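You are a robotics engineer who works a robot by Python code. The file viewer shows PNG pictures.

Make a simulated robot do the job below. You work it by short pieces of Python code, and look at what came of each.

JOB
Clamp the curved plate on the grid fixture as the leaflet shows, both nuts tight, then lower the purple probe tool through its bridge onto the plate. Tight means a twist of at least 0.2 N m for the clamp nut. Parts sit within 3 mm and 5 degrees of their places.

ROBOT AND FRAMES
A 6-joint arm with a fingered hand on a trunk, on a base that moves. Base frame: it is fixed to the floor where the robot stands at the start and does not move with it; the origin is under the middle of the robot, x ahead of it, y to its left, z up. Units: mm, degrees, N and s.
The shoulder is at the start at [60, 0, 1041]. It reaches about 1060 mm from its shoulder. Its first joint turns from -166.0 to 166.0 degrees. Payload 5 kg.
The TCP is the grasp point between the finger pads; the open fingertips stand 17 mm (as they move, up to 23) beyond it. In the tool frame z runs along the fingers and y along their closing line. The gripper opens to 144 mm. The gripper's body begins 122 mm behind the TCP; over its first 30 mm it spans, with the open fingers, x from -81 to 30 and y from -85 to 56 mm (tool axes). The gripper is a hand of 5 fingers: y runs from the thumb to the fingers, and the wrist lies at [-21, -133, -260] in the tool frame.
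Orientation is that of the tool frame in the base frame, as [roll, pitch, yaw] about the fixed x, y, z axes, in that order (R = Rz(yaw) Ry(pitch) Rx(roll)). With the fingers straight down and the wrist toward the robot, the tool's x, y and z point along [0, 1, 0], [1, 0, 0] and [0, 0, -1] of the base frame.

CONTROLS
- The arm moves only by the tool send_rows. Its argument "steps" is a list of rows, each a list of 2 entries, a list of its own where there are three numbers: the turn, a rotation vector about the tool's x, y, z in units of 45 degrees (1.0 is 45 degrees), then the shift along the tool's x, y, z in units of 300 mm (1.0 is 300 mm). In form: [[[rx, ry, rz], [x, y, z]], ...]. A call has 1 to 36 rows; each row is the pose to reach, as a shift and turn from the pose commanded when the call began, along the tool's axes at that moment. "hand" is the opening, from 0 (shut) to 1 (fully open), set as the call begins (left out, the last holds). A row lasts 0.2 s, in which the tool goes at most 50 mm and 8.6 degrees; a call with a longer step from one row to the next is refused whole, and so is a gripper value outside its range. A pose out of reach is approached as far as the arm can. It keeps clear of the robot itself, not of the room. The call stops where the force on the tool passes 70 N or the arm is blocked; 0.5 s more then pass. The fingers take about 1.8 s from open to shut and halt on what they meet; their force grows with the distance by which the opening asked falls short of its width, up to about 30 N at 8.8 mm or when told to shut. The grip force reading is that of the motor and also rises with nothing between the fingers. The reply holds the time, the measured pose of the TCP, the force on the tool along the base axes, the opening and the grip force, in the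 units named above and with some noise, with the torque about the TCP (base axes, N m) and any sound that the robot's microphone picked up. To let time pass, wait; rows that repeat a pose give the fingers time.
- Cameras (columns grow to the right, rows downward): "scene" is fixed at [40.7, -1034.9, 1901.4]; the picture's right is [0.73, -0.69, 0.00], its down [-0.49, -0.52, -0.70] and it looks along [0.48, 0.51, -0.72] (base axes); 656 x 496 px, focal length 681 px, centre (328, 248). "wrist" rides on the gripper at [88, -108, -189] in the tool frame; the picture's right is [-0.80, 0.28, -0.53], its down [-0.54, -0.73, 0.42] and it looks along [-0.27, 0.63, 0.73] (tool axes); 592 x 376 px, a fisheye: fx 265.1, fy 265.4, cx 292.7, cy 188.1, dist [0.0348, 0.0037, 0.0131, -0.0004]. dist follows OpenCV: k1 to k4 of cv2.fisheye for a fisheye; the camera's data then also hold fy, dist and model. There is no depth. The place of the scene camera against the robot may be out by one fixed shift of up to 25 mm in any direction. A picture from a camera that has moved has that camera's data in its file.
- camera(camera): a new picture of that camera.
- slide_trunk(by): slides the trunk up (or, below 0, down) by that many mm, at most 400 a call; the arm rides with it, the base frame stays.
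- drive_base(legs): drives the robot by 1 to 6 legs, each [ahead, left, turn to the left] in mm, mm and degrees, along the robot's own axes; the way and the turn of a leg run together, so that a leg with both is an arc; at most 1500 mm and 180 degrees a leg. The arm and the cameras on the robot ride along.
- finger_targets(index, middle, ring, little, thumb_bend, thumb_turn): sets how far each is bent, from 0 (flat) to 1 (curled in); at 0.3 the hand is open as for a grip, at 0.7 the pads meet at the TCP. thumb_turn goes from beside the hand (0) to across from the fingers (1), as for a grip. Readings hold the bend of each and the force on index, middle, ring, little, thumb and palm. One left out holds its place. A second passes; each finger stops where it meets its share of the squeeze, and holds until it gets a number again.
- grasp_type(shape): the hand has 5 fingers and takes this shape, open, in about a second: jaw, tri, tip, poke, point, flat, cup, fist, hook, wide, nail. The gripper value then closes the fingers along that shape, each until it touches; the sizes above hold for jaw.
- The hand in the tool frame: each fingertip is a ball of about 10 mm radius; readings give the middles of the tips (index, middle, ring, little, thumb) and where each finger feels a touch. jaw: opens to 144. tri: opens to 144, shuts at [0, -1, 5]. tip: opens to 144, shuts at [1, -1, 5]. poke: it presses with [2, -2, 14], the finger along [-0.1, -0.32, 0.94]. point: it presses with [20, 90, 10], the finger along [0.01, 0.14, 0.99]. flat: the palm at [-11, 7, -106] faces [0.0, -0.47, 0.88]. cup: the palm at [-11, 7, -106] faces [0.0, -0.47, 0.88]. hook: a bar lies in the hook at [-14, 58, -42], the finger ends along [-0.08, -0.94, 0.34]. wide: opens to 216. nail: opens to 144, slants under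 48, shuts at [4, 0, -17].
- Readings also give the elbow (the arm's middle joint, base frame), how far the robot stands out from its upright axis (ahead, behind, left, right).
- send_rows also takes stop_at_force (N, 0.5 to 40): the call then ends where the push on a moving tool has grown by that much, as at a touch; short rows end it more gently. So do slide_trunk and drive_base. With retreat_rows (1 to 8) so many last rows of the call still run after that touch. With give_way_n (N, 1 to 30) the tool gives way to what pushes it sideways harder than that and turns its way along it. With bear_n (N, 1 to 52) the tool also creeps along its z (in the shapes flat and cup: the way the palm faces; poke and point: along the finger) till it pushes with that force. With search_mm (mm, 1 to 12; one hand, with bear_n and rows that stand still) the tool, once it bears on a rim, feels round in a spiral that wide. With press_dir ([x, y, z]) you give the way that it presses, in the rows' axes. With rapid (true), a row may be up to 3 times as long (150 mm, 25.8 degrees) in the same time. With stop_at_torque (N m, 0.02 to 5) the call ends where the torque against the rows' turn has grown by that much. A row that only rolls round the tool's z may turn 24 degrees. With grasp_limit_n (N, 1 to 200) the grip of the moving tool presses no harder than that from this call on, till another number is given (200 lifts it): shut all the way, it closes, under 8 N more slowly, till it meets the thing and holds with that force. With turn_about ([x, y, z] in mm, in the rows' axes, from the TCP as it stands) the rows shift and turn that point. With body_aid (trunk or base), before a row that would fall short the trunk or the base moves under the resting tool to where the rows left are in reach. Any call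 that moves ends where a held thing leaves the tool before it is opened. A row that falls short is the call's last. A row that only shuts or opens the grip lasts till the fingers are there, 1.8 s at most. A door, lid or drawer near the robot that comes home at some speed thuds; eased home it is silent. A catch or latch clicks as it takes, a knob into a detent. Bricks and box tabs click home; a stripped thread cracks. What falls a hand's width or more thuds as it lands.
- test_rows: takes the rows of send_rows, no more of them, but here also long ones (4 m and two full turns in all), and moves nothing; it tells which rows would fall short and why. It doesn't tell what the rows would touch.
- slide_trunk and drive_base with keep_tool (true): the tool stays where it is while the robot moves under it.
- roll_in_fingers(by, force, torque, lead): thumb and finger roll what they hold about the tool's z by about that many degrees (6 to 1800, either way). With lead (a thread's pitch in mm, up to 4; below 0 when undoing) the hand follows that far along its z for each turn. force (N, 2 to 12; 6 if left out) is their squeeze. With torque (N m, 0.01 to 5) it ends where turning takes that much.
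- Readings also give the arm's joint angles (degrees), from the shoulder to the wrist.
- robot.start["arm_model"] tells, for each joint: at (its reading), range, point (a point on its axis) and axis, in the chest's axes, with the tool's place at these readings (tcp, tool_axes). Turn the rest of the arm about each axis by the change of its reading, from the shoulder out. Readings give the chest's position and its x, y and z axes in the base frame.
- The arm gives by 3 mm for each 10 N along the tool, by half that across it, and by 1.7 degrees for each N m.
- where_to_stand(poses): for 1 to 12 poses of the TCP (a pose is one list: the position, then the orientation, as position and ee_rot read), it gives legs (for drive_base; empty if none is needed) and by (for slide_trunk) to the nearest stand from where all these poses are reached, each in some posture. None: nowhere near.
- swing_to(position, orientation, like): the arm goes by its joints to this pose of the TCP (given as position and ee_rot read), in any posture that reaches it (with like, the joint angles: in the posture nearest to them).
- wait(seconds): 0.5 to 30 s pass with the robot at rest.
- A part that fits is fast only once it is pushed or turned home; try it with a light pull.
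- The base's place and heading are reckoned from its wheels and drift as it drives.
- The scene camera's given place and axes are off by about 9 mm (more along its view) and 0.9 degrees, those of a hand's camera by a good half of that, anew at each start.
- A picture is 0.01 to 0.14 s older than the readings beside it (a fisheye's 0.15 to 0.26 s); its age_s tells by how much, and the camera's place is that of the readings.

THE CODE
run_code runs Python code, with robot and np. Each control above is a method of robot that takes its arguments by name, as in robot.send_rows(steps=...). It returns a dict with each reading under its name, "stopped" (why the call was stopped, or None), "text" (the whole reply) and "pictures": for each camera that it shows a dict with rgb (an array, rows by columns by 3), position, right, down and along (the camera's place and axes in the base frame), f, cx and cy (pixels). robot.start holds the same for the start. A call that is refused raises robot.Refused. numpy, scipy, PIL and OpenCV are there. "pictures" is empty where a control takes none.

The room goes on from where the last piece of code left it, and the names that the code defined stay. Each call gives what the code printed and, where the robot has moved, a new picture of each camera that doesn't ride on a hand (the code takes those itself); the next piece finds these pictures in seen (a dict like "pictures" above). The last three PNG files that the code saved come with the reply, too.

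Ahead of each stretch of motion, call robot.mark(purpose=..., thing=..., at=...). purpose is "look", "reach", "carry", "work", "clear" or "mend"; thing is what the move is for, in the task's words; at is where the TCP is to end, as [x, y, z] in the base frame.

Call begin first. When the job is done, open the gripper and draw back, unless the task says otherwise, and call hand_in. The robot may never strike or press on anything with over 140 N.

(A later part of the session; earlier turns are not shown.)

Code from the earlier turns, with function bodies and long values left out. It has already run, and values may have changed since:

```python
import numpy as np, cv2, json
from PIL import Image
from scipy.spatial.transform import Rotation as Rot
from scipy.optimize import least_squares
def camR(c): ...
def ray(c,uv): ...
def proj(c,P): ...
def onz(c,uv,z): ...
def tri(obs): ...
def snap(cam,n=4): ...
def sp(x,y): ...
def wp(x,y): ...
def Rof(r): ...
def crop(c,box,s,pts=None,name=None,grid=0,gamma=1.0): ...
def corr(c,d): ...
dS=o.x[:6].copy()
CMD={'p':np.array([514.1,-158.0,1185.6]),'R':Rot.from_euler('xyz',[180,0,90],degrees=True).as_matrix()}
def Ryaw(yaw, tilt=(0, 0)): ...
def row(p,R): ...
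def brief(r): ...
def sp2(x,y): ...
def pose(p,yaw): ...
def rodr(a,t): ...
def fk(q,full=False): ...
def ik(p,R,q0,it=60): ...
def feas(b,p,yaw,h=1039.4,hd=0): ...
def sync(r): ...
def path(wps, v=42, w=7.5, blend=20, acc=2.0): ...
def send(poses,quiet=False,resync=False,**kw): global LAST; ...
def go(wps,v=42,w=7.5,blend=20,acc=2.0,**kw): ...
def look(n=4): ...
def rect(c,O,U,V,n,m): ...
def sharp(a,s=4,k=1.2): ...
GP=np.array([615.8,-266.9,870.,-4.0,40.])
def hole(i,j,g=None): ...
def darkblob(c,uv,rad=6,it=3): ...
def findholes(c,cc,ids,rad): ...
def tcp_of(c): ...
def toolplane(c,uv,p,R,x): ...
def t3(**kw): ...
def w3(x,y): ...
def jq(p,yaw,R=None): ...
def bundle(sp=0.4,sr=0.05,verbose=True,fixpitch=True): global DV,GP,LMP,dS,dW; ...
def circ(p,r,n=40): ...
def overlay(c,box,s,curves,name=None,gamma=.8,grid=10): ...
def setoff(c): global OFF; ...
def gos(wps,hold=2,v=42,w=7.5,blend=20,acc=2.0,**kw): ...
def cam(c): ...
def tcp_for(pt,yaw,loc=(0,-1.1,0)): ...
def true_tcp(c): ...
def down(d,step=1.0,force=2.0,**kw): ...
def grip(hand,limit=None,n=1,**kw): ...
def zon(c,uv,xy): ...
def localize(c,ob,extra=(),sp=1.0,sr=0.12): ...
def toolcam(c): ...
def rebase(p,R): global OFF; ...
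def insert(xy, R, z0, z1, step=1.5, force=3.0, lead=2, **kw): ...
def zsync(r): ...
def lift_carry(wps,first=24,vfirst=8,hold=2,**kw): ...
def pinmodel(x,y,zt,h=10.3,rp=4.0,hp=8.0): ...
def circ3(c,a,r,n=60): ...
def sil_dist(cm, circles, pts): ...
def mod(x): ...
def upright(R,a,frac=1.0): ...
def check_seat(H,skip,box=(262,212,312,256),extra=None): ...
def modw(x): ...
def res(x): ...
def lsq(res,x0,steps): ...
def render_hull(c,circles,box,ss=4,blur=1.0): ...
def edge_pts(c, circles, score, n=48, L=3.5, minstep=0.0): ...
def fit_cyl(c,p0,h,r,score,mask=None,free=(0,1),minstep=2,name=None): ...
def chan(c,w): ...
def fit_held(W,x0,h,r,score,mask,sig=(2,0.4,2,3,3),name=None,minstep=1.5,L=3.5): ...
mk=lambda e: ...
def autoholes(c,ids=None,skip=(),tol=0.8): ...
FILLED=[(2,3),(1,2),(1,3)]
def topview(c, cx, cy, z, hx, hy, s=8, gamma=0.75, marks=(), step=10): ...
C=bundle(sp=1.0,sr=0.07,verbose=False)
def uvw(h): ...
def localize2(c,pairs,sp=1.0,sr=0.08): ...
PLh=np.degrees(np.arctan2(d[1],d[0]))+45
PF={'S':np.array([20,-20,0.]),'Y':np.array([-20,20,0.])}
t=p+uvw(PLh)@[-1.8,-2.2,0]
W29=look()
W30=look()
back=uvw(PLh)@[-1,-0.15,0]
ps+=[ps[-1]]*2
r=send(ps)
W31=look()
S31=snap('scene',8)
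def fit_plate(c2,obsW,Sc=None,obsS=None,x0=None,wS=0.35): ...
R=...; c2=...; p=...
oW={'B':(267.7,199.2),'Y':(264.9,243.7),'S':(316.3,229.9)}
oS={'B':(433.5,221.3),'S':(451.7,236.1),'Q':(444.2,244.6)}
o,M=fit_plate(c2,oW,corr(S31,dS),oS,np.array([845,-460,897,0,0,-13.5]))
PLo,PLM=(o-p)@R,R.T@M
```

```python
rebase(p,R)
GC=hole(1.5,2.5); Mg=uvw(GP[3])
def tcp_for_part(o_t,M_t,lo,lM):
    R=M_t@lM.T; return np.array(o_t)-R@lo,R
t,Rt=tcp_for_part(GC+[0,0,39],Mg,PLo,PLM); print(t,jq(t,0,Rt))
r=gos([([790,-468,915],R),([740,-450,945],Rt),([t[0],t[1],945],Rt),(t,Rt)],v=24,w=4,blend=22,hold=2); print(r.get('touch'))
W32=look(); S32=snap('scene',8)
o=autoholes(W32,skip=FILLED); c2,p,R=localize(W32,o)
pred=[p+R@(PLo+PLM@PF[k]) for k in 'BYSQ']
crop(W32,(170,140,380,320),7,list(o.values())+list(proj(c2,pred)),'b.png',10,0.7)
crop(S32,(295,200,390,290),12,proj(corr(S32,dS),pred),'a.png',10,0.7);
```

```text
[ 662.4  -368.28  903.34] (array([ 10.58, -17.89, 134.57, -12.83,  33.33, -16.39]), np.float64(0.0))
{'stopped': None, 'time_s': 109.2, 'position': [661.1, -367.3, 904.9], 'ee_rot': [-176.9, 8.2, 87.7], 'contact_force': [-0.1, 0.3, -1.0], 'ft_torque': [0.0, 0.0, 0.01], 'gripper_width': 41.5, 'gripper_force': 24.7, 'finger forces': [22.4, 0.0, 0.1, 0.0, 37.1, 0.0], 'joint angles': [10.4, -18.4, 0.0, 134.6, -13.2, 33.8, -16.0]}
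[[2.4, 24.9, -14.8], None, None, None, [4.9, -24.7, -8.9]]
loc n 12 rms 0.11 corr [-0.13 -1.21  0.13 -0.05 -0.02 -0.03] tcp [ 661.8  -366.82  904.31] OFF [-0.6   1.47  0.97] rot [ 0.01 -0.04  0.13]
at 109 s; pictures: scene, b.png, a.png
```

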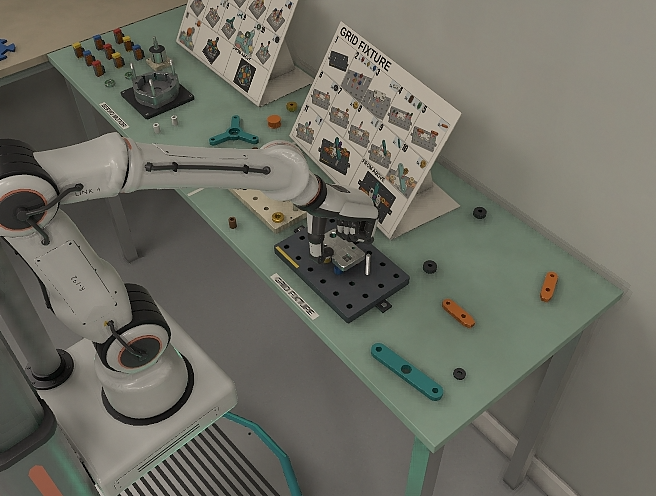

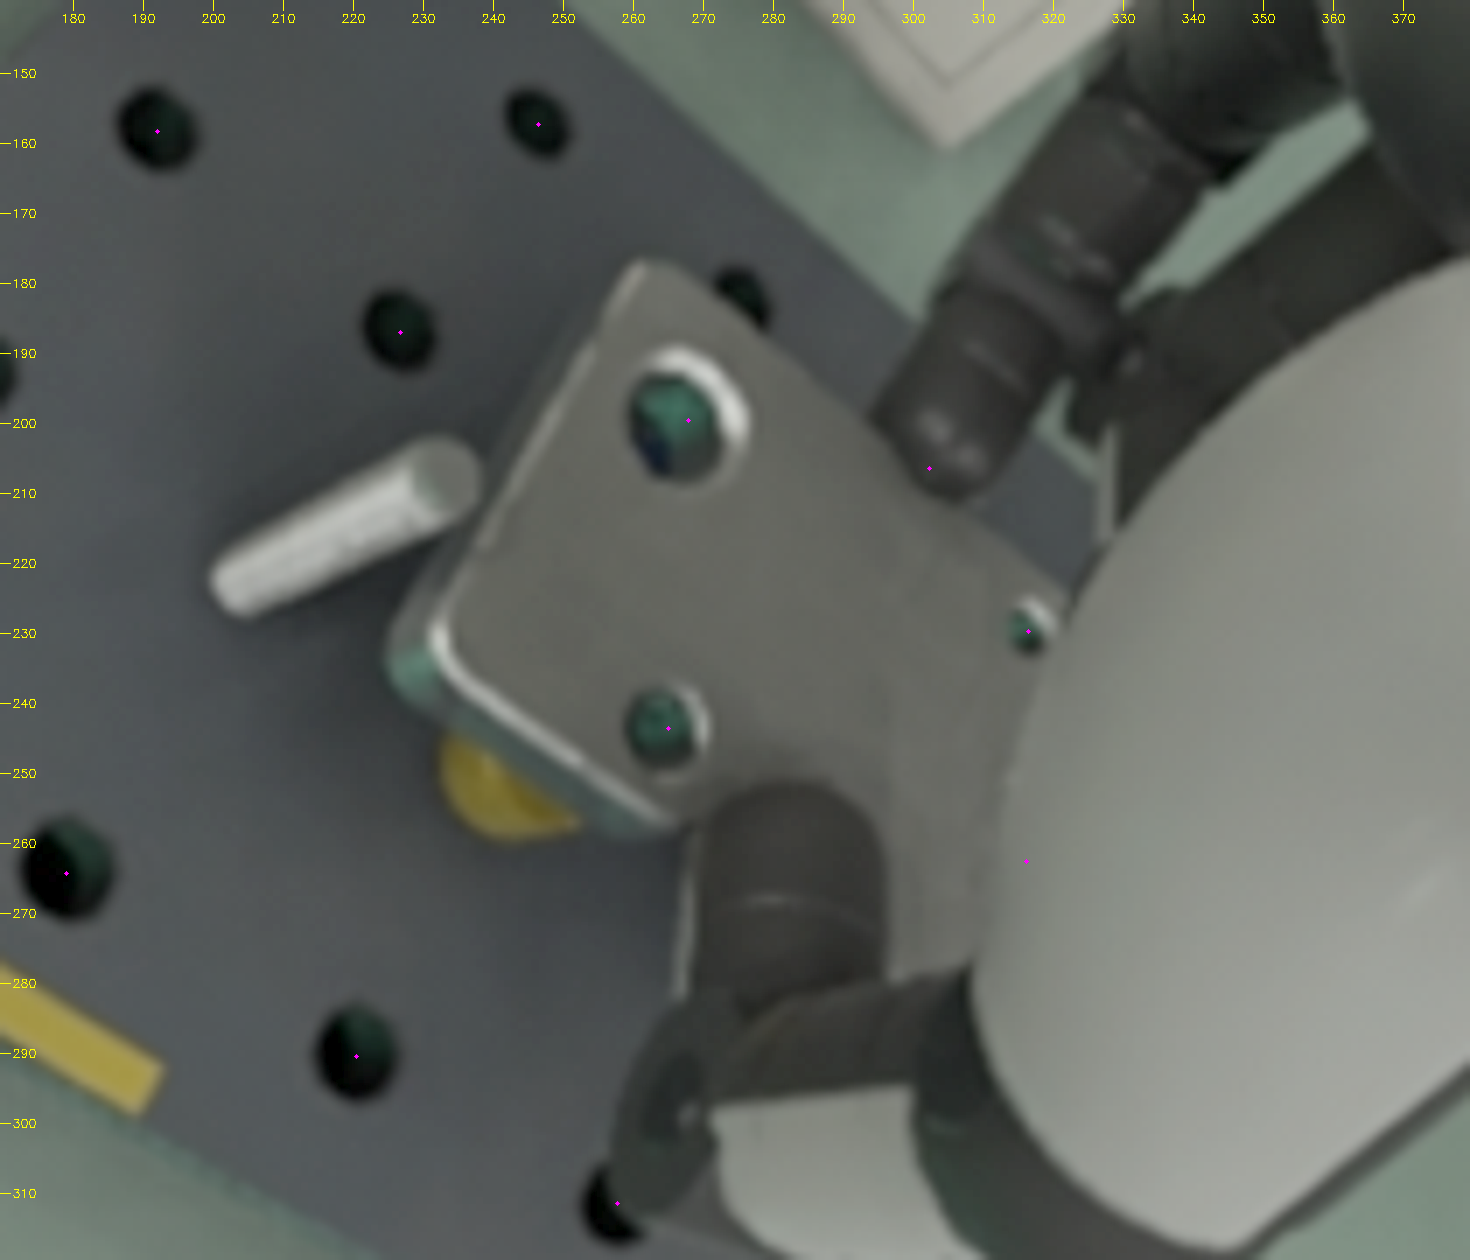

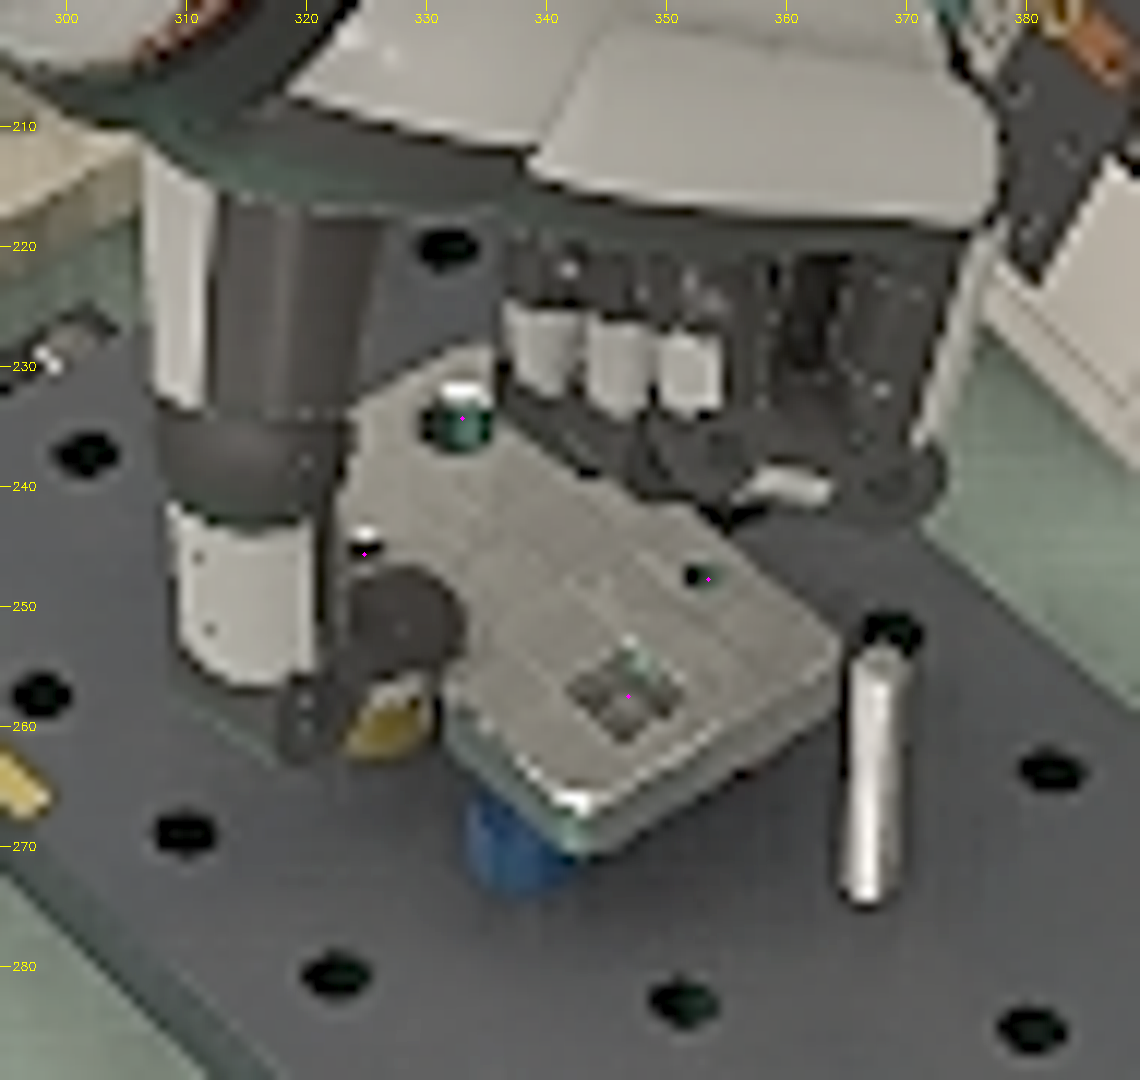

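```python
for h in [(3,3),(0,2),(3,2)]: o.pop(h,None)
c2,p,R=localize(W32,o)
oW={'B':(267.9,199.2),'Y':(265.0,243.3),'S':(316.8,229.2)}; oS={'B':(332.6,234.2),'Y':(324.9,245.1),'S':(353.2,247.5),'Q':(346.8,257.3)}
o_p,M=fit_plate(c2,oW,corr(S32,dS),oS,np.r_[GC+[0,0,40],0,0,-4])
for k,h in [('Y',(1,2)),('S',(2,3))]: print(k,o_p+M@(PF[k]+[0,0,-10])-hole(*h))
print('in tool',(o_p-p)@R,PLo)
```

```text
loc n 10 rms 0.10 corr [-0.04 -1.28  0.18 -0.07 -0.05 -0.02] tcp [ 661.78 -366.83  904.27] OFF [-0.61  1.46  0.93] rot [ 0.05 -0.02  0.14]
plate [ 658.29 -361.79  921.06   -0.24   -0.11   -3.94] +- [0.23 0.2  0.35 0.58 0.76 0.31] res [-0.12 -0.31  0.23  0.15 -0.23  0.27  0.57 -0.35 -0.61  0.89  0.46 -0.28 -0.14 -0.5  -0.04 -0.02]
Y [-0.62  1.73 30.53]
S [-0.59  1.75 30.78]
in tool [  2.42  -4.65 -17.09] [  2.22  -4.57 -16.33]
at 109 s; pictures: none, as the robot has not moved
```

```python
rebase(p,R); PLo,PLM=(o_p-p)@R,R.T@M
r=insert(p[:2]+[0.8,-1.7],R,p[2]-5,p[2]-23,1.0,4.0,lead=3); print(r['text'])
W33=look(); S33=snap('scene',8)
o=autoholes(W33,skip=FILLED+[(3,3),(0,2),(3,2)]); c2,p,R=localize(W33,o)
pred=[GC+[0,0,21]+Mg@PF[k] for k in 'BYSQ']
print('by hand',p+R@PLo-GC)
crop(W33,(200,160,350,290),9,list(proj(c2,pred)),'b.png',10,0.7)
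crop(S33,(295,200,390,290),12,proj(corr(S33,dS),pred),'a.png',10,0.7);
```

```text
{'stopped': "stopped in row 16: the force on the tool changed by as much as was asked; the commanded pose now lies on the row's line, as far along as the tool got", 'time_s': 112.8, 'position': [661.6, -368.6, 888.7], 'ee_rot': [-176.9, 8.1, 87.7], 'contact_force': [0.1, 0.2, -0.5], 'ft_torque': [0.03, -0.05, 0.03], 'gripper_width': 41.5, 'gripper_force': 25.4, 'finger forces': [22.0, 0.0, 0.0, 0.0, 38.3, 0.0], 'joint angles': [10.9, -17.0, 0.0, 135.8, -12.0, 30.8, -15.8]}
tips [2.0, 32.3, -16.1] [1.9, -31.2, -16.4] [[1.9, 25.2, -15.8], None, None, None, [3.8, -24.2, -9.0]]
time_s: 112.8
position: [661.6, -368.6, 888.7]
ee_rot: [-176.9, 8.1, 87.7]
contact_force: [0.1, 0.2, -0.5]
ft_torque: [0.03, -0.05, 0.03]
gripper_width: 41.5
gripper_force: 25.4
shape: nail
bend: [0.69, 1.0, 1.0, 1.0, 0.48, 1.0]
finger forces: [22.0, 0.0, 0.0, 0.0, 38.3, 0.0]
fingertips: [[2.0, 32.3, -16.1], [-13.4, -4.1, -82.9], [-36.4, -6.2, -93.3], [-52.3, -7.8, -100.6], [1.9, -31.2, -16.4]]
touch: [[1.9, 25.2, -15.8], -, -, -, [3.8, -24.2, -9.0]]
joint angles: [10.9, -17.0, 0.0, 135.8, -12.0, 30.8, -15.8]
elbow: [171.2, -278.0, 1320.6]
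joints allow a turn about the tool's z of: [0.0, 0.0]
trunk travel left (down, up): [-380.0, 210.0]
robot x, y, heading: [179.4, -289.3, 0.1]
stands out: [577.0, 319.0, 319.0, 319.0]
chest position: [177.5, -290.0, 970.0]
chest axes: [[1.0, 0.0012, -0.0003], [-0.0012, 1.0, -0.0003], [0.0003, 0.0003, 1.0]]
stopped in row 16: the force on the tool changed by as much as was asked; the commanded pose now lies on the row's line, as far along as the tool got
loc n 9 rms 0.09 corr [-0.07  0.06  0.5  -0.08  0.01 -0.03] tcp [ 662.9  -369.11  889.36] OFF [ 0.31 -0.58  0.66] rot [-0.12  0.14  0.03]
by hand [ 0.46 -0.54 25.75]
at 113 s; pictures: scene, b.png, a.png
```

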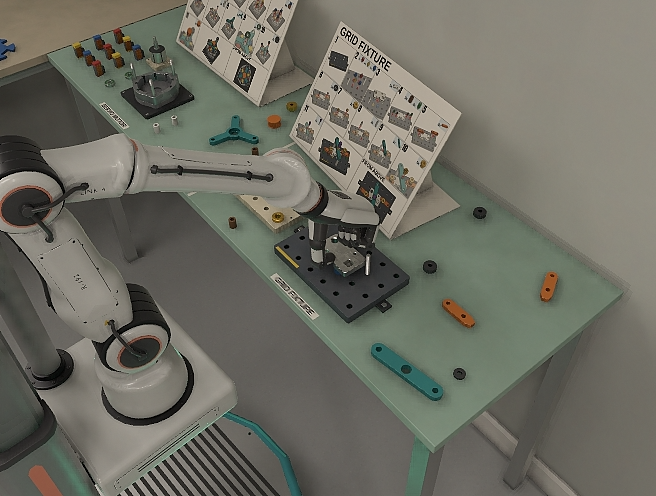

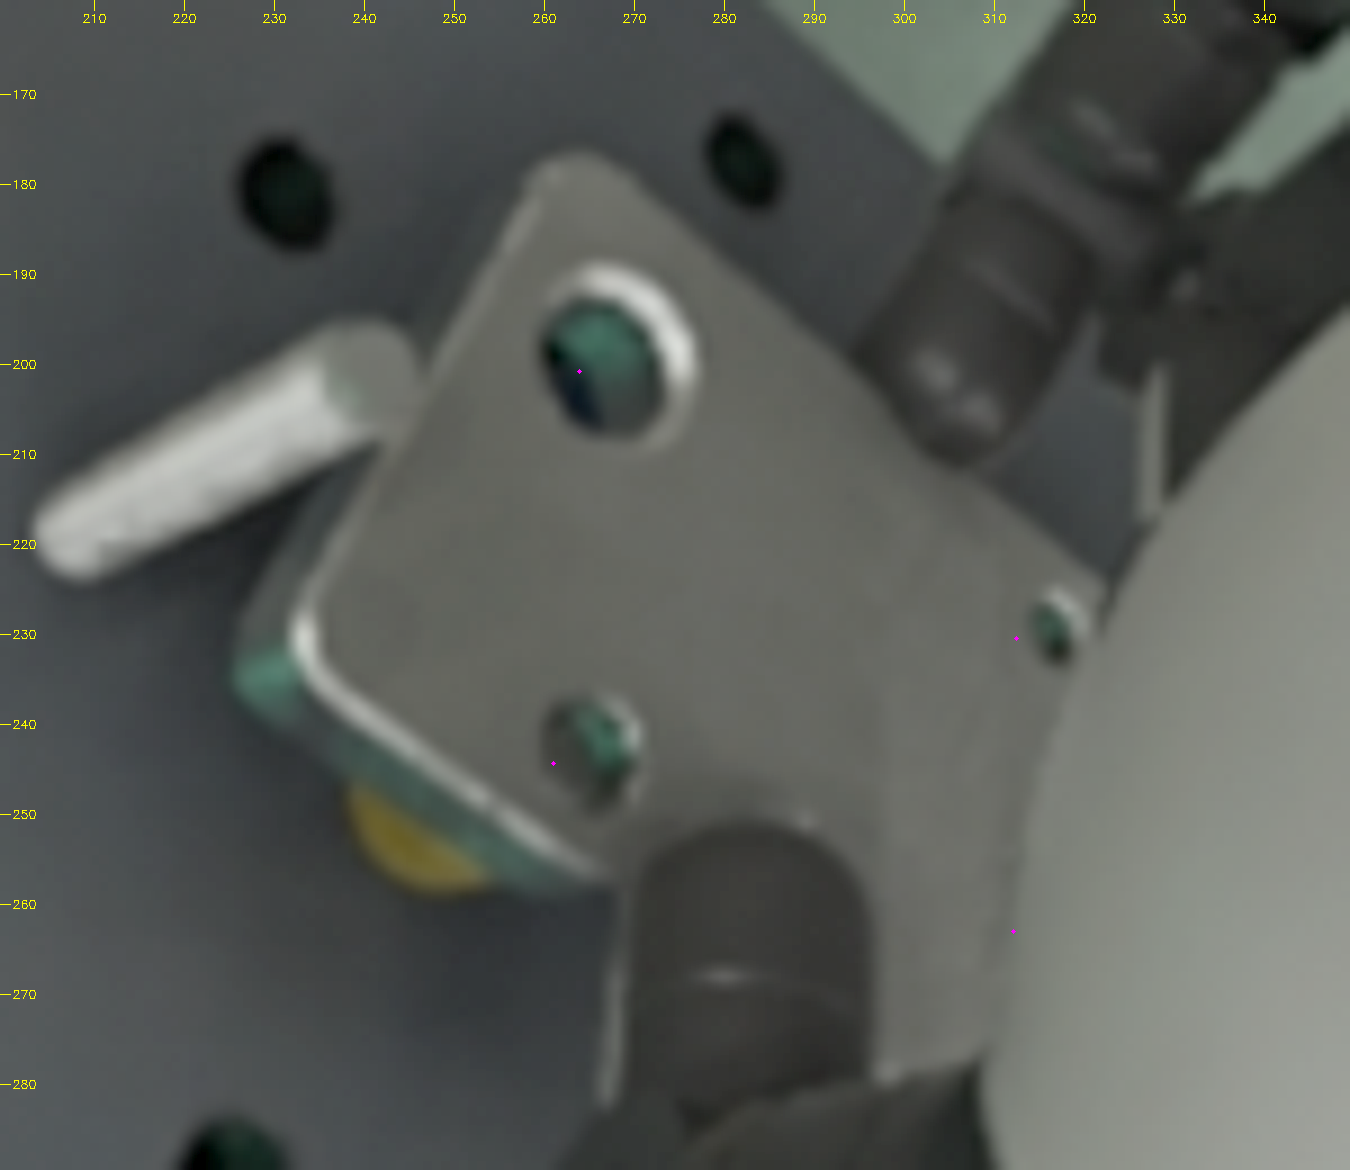

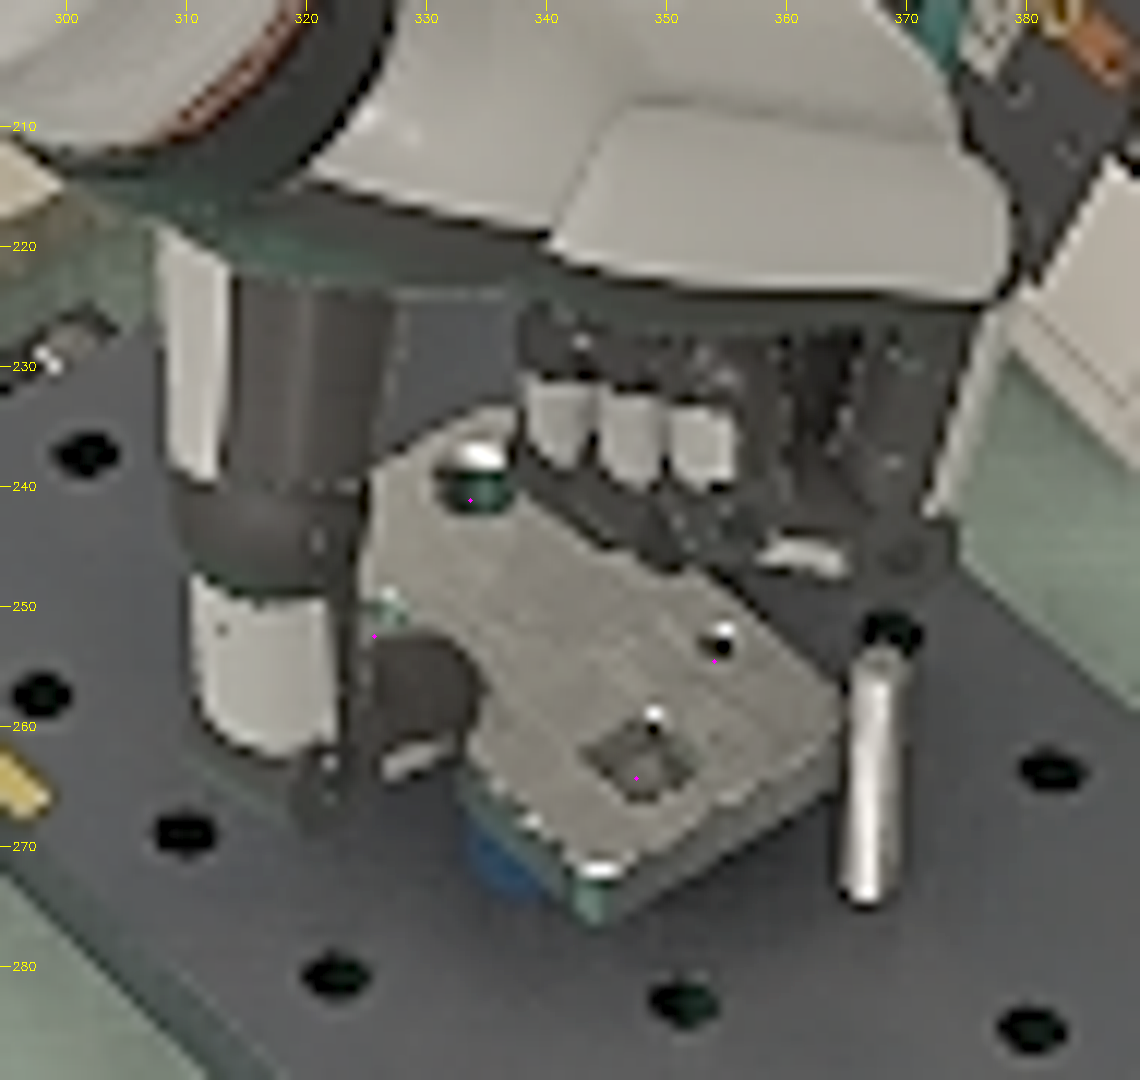

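```python
rebase(p,R)
robot.mark(purpose='work',thing='curved plate',at=[662.5,-368.7,885])
r=insert(p[:2]+[-0.3,0.3],R,p[2]-1,p[2]-8,0.8,7.0,lead=1); print(r['text'].split('\n')[3:5])
W34=look(); S34=snap('scene',8)
o=autoholes(W34,skip=FILLED+[(3,3),(0,2)]); c2,p,R=localize(W34,o)
pred=[GC+[0,0,23.5]+Mg@PF[k] for k in 'BYSQ']
print('by hand',p+R@PLo-GC)
crop(W34,(200,160,350,290),9,list(proj(c2,pred)),'b.png',10,0.7)
crop(S34,(295,200,390,290),12,proj(corr(S34,dS),pred),'a.png',10,0.7);
```

```text
{'stopped': "stopped in row 6: the force on the tool changed by as much as was asked; the commanded pose now lies on the row's line, as far along as the tool got", 'time_s': 114.6, 'position': [661.9, -368.5, 888.2], 'ee_rot': [-177.2, 8.3, 87.9], 'contact_force': [0.7, -0.1, 0.0], 'ft_torque': [0.07, -0.02, -0.01], 'gripper_width': 41.5, 'gripper_force': 25.6, 'finger forces': [22.5, 0.0, 0.0, 0.1, 39.3, 0.0], 'joint angles': [10.9, -17.1, 0.0, 136.0, -12.1, 30.4, -15.6]}
tips [2.0, 32.3, -16.1] [2.5, -31.5, -17.7] [[2.0, 25.2, -14.4], None, None, None, [2.5, -24.0, -9.0]]
['contact_force: [0.7, -0.1, 0.0]', 'ft_torque: [0.07, -0.02, -0.01]']
loc n 10 rms 0.08 corr [-0.7  -0.18  0.54 -0.02  0.03 -0.11] tcp [ 663.54 -368.81  888.95] OFF [0.94 0.01 0.75] rot [-0.25 -0.23 -0.11]
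by hand [ 1.02 -0.17 25.3 ]
at 115 s; pictures: scene, b.png, a.png
```

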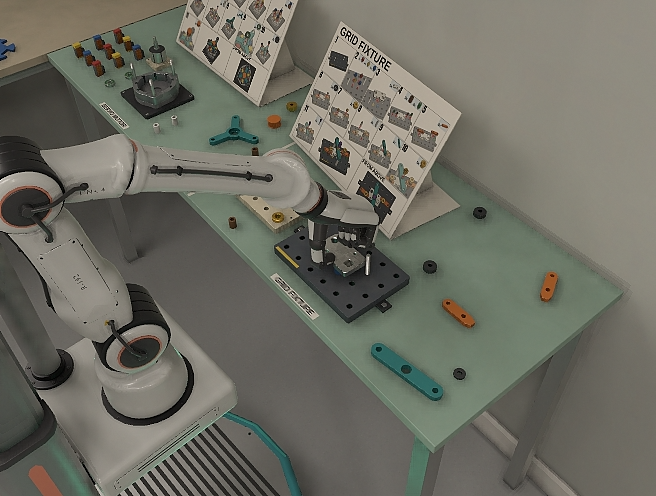

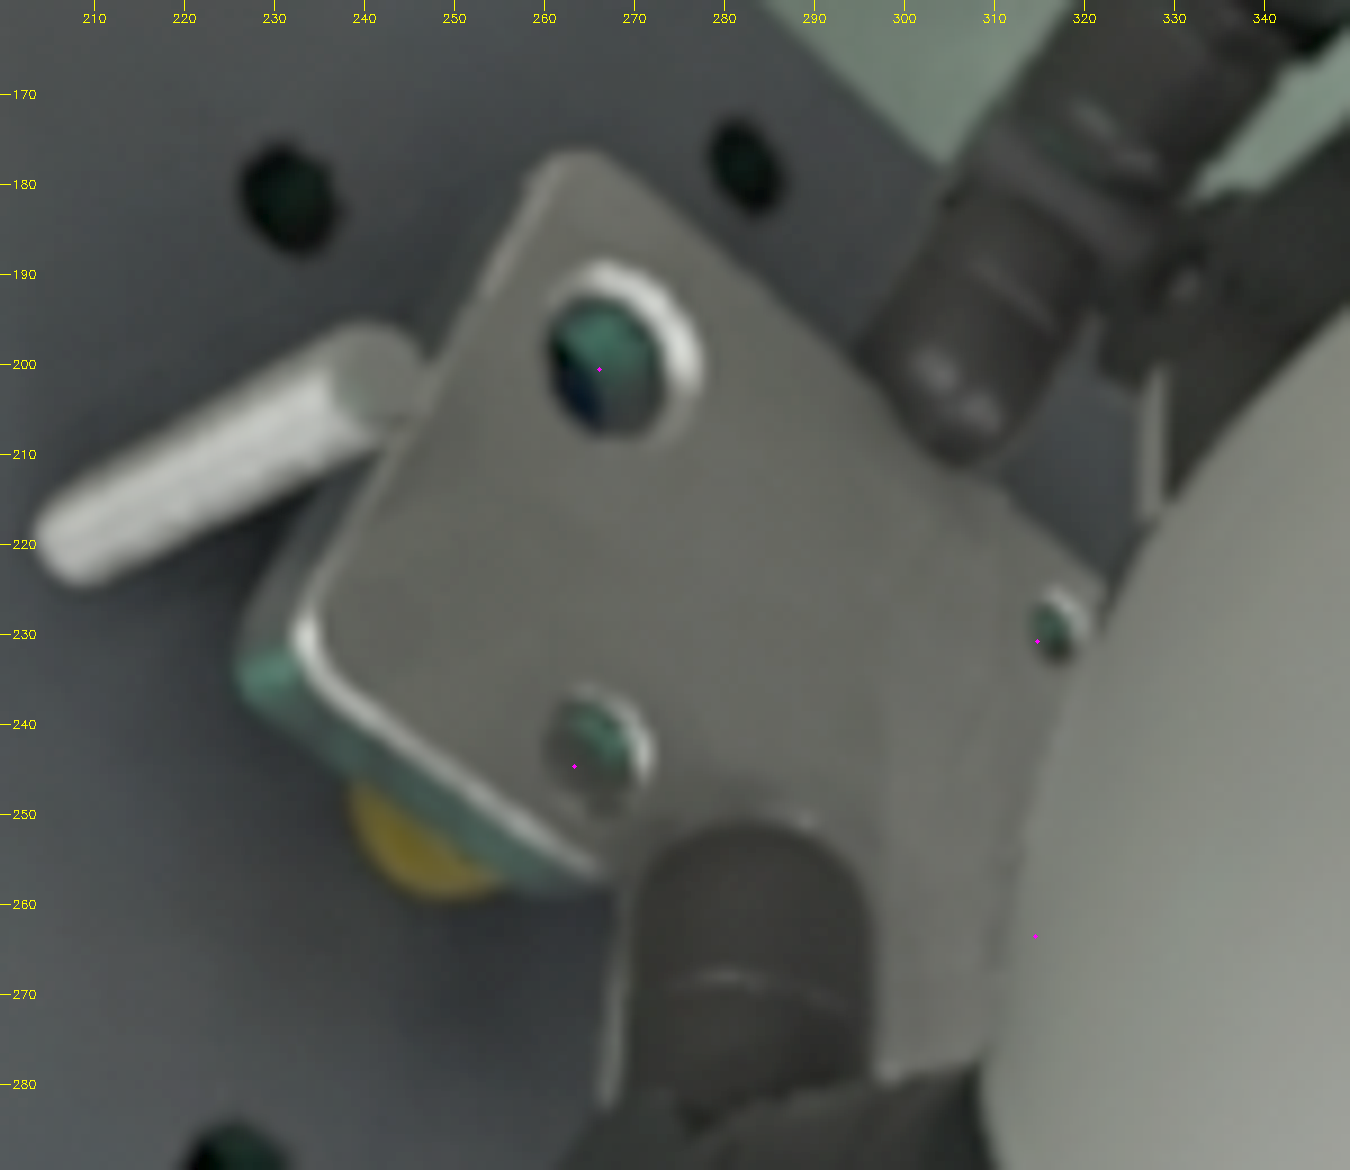

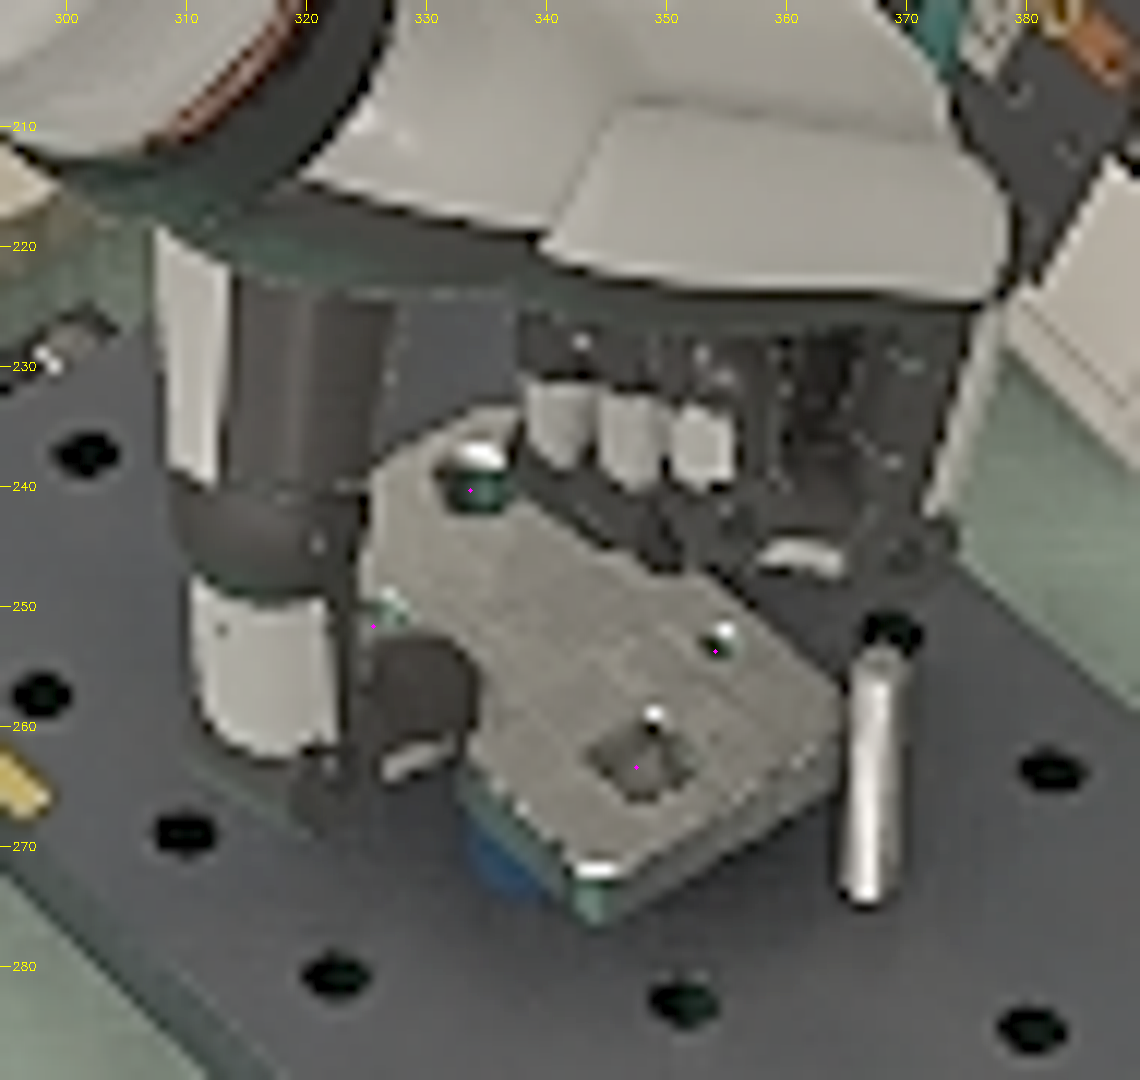

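```python
rebase(p,R); ZT=863.3
bA=onz(C['S0'],sp2(655,1033),ZT+22)[0]; bB=onz(C['S0'],sp2(838,470),ZT+22)[0]; print(bA,bB)
robot.mark(purpose='clear',thing='curved plate',at=[663,-369,950])
r=grip(0.335)
robot.mark(purpose='reach',thing='brown sleeve',at=[float(bA[0]),float(bA[1]),884])
r=gos([(p+[0,0,30],R),([655,-360,955],R),([590,-200,962],Ryaw(60)),([bA[0],bA[1],955],Ryaw(50))],blend=25,hold=0)
r=robot.grasp_type(shape='tip'); LAST=r
W35=look(); S35=snap('scene',10)
pred=[GC+[0,0,24]+Mg@PF[k] for k in 'BYSQ']
crop(S35,(305,215,385,290),14,proj(corr(S35,dS),pred),'a.png',10,0.7);
crop(W35,(100,20,450,376),4,None,'b.png',10,0.7);
```

```text
[ 571.2  -121.94  885.3 ] [755.46  31.48 885.3 ]
{'stopped': None, 'time_s': 115.8, 'position': [660.9, -369.1, 888.2], 'ee_rot': [-177.0, 8.3, 87.8], 'contact_force': [0.4, 0.5, -0.7], 'ft_torque': [0.0, 0.01, 0.0], 'gripper_width': 45.6, 'gripper_force': 0.0, 'finger forces': [0.3, 0.0, 0.0, 0.0, 0.4, 0.1], 'joint angles': [10.8, -17.1, 0.0, 136.0, -12.4, 30.5, -15.4]}
tips [1.6, 33.4, -15.8] [2.0, -35.5, -17.7]
{'stopped': None, 'time_s': 118.9, 'position': [571.0, -123.6, 955.6], 'ee_rot': [-179.8, 0.2, 49.7], 'contact_force': [-0.3, -0.2, 0.0], 'ft_torque': [-0.03, 0.04, -0.03], 'gripper_width': 45.3, 'gripper_force': 0.0, 'finger forces': [0.0, 0.1, 0.0, 0.0, 0.1, 0.0], 'joint angles': [-47.0, -18.8, 0.0, 128.7, -64.0, 86.5, 74.9]}
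at 120 s; pictures: scene, a.png, b.png
```

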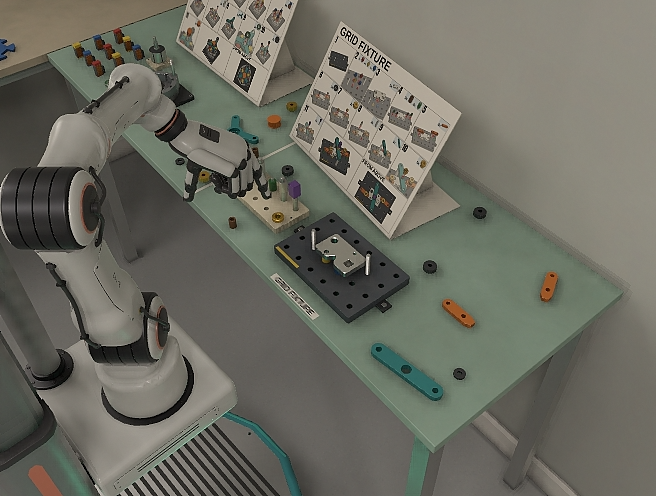

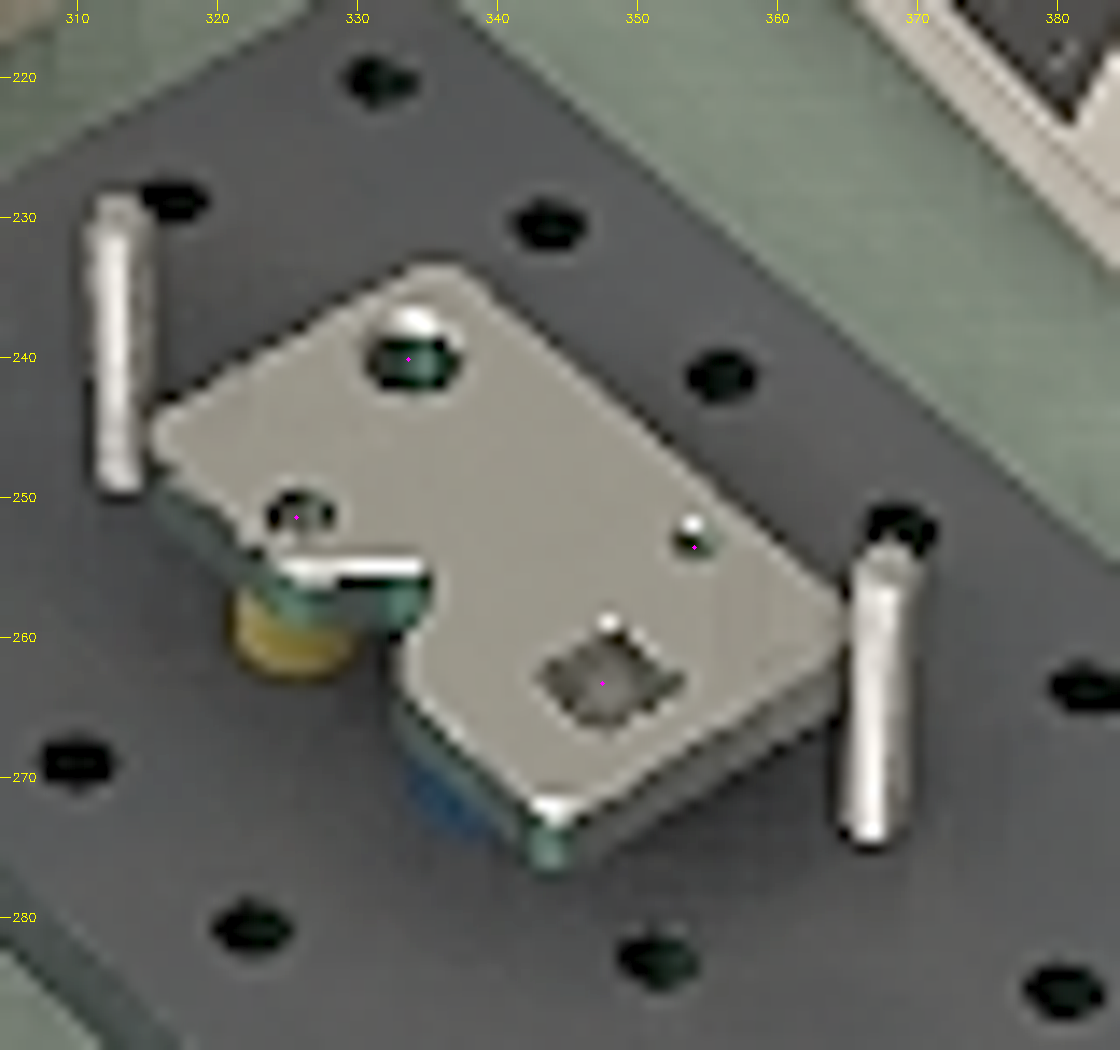

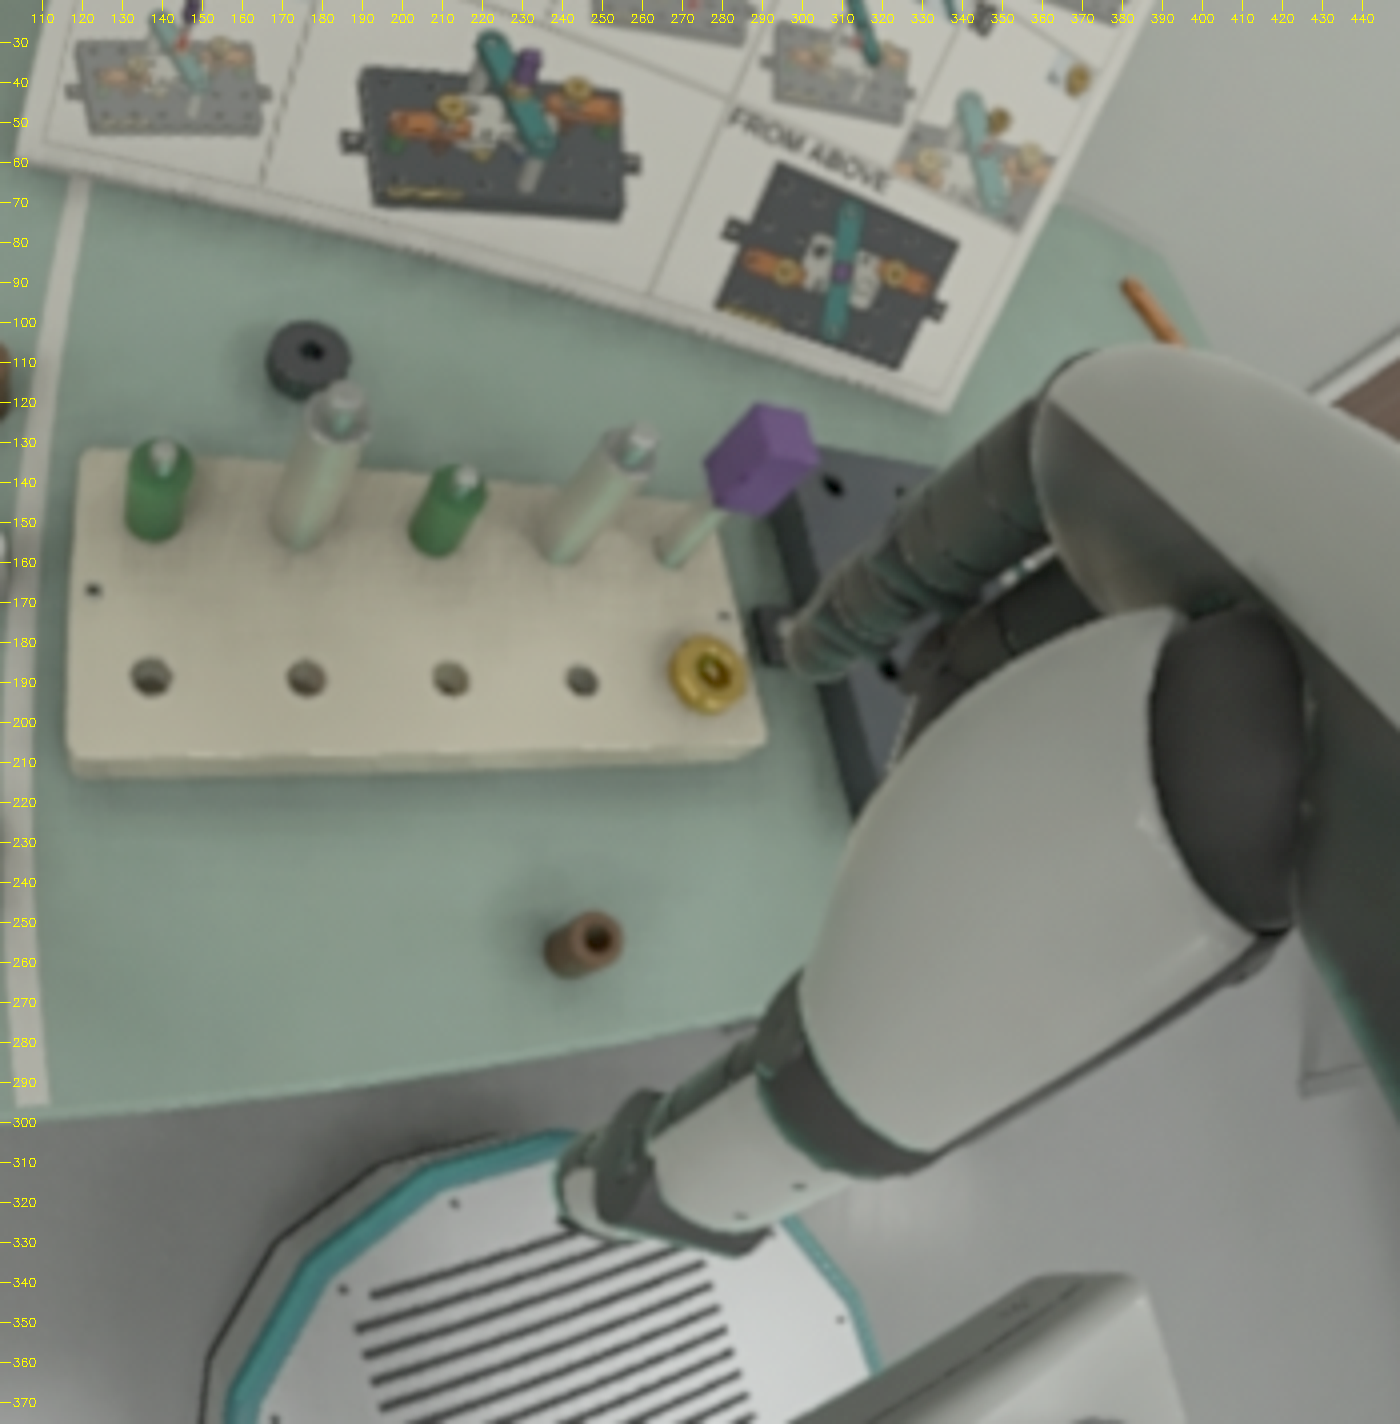

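```python
SLOT={k:np.r_[LMP[k][:2],877.6] for k in ['blue1','red','yellow','blue2','green1','green2','post1','post2']}
def rack_pairs(W,slots=('blue1','red','yellow','blue2'),extra=('scr1','bnut')):
    cc=cam(W); out=[]
    g=dict(W); 
    for k in slots:
        u=proj(cc,SLOT[k])[0]; d=np.linalg.norm(SLOT[k]-cc['position'])
        if not(12<u[0]<580 and 12<u[1]<364): continue
        v=softblob(W,u,265*4.8/d+3)
        if v is not None and np.linalg.norm(v-u)<4: out.append((SLOT[k],v))
    for k in extra:
        u=proj(cc,LMP[k])[0]
        if not(12<u[0]<580 and 12<u[1]<364): continue
        v=softblob(W,u,3.5 if k[0]=='s' else 6)
        if v is not None and np.linalg.norm(v-u)<4: out.append((LMP[k],v))
    return out
def softblob(c,uv,rad,it=4):
    g=c['rgb'].astype(float).mean(2); uv=np.array(uv,float)
    for k in range(it):
        x0,y0=int(round(uv[0])),int(round(uv[1])); R=int(rad+2)
        if x0-R<0 or y0-R<0 or x0+R>=g.shape[1] or y0+R>=g.shape[0]: return None
        p=g[y0-R:y0+R+1,x0-R:x0+R+1]; yy,xx=np.mgrid[y0-R:y0+R+1,x0-R:x0+R+1]; d=np.hypot(xx-uv[0],yy-uv[1])
        bg=np.median(p[(d>rad-.5)&(d<rad+1.5)]); mn=p[d<rad].min()
        if mn>0.8*bg: return None
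        w=np.clip((bg*0.92-p)/(0.92*bg-mn)/0.45,0,1)*(d<rad); uv=np.array([(w*xx).sum(),(w*yy).sum()])/w.sum()
    return uv
pr=rack_pairs(W35); print(len(pr)); c2,p,R=localize2(W35,pr)
u=darkblob(W35,(249,254.5),4.5); print(u,tri([(c2,u),(C['S0'],(231.4,218.6))]))
x=fit_cyl(c2,[bA[0],bA[1],ZT],22,7,-chan(W35,(0,1,0)),None,(0,1,2,3),name='a.png')
```

```text
6
loc2 rms 0.28 [-0.9  -0.47 -0.63  0.02 -0.04 -0.03] tcp [ 571.61 -122.67  953.86] OFF [ 0.41 -0.73 -1.14]
[249.05 254.49] (array([ 572.9 , -119.57,  882.68]), [0.18250086851574238, 0.18250086851578023])
cyl [ 573.31 -119.09   20.05    7.82] n 48 rms px 0.09
at 120 s; pictures: a.png
```

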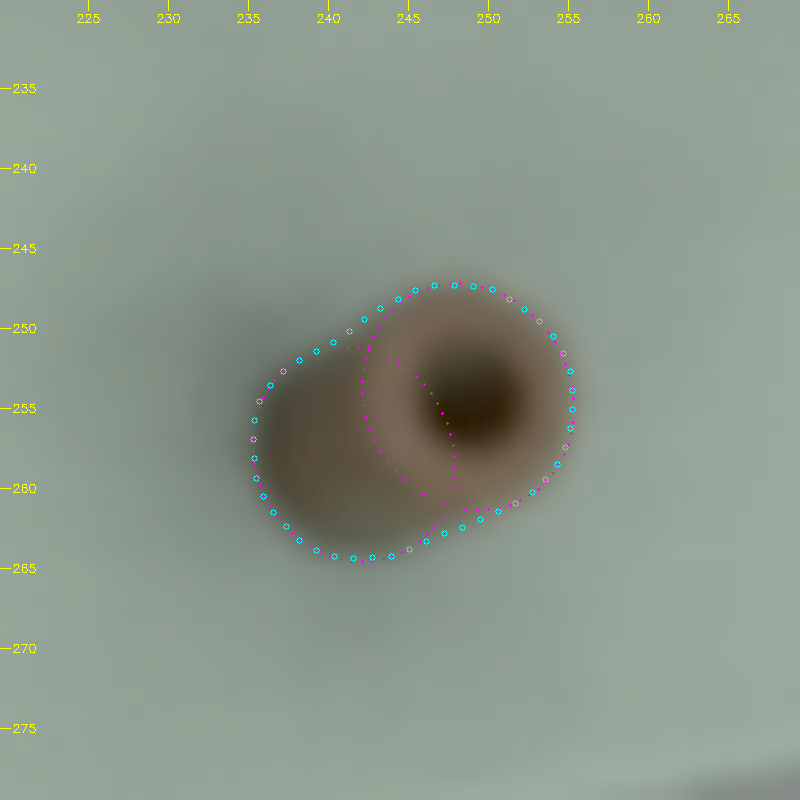

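```python
rebase(p,R); BA=np.array([573.2,-119.3,ZT]); TLc=np.array([0.2,-0.4,0])
t=BA-Ryaw(50)@TLc
r=gos([([t[0],t[1],897],Ryaw(50))],v=9,hold=2,hand=0.19)
W36=look(); pr=rack_pairs(W36); c2,p,R=localize2(W36,pr)
x=fit_cyl(c2,BA,20,7.8,-chan(W36,(0,1,0)),lambda e:e[1]<247,(0,1),name='a.png'); print('in tool',(np.r_[x[:2],ZT]-p)@R,r['fingertips'])
```

```text
{'stopped': None, 'time_s': 122.5, 'position': [571.9, -120.8, 897.4], 'ee_rot': [-180.0, 0.3, 50.2], 'contact_force': [-0.1, 0.3, -0.6], 'ft_torque': [0.0, -0.02, 0.01], 'gripper_width': 29.3, 'gripper_force': 0.2, 'finger forces': [0.1, 0.1, 0.0, 0.0, 0.0, 0.0], 'joint angles': [-47.2, -15.0, 0.0, 133.8, -63.0, 77.8, 84.0]}
loc2 rms 0.35 [-0.21 -1.14  0.23  0.03 -0.   -0.04] tcp [ 572.5  -119.54  898.21] OFF [-0.88  0.17  1.21]
cyl [ 573.11 -119.4    20.      7.8 ] n 27 rms px 0.15
in tool [ 0.67  0.45 34.91] [[0.0, 22.5, 5.0], [-12.5, -4.9, -67.5], [-35.9, -10.6, -77.9], [-51.6, -12.3, -86.4], [-0.4, -24.5, 3.9]]
at 122 s; pictures: scene, a.png
```

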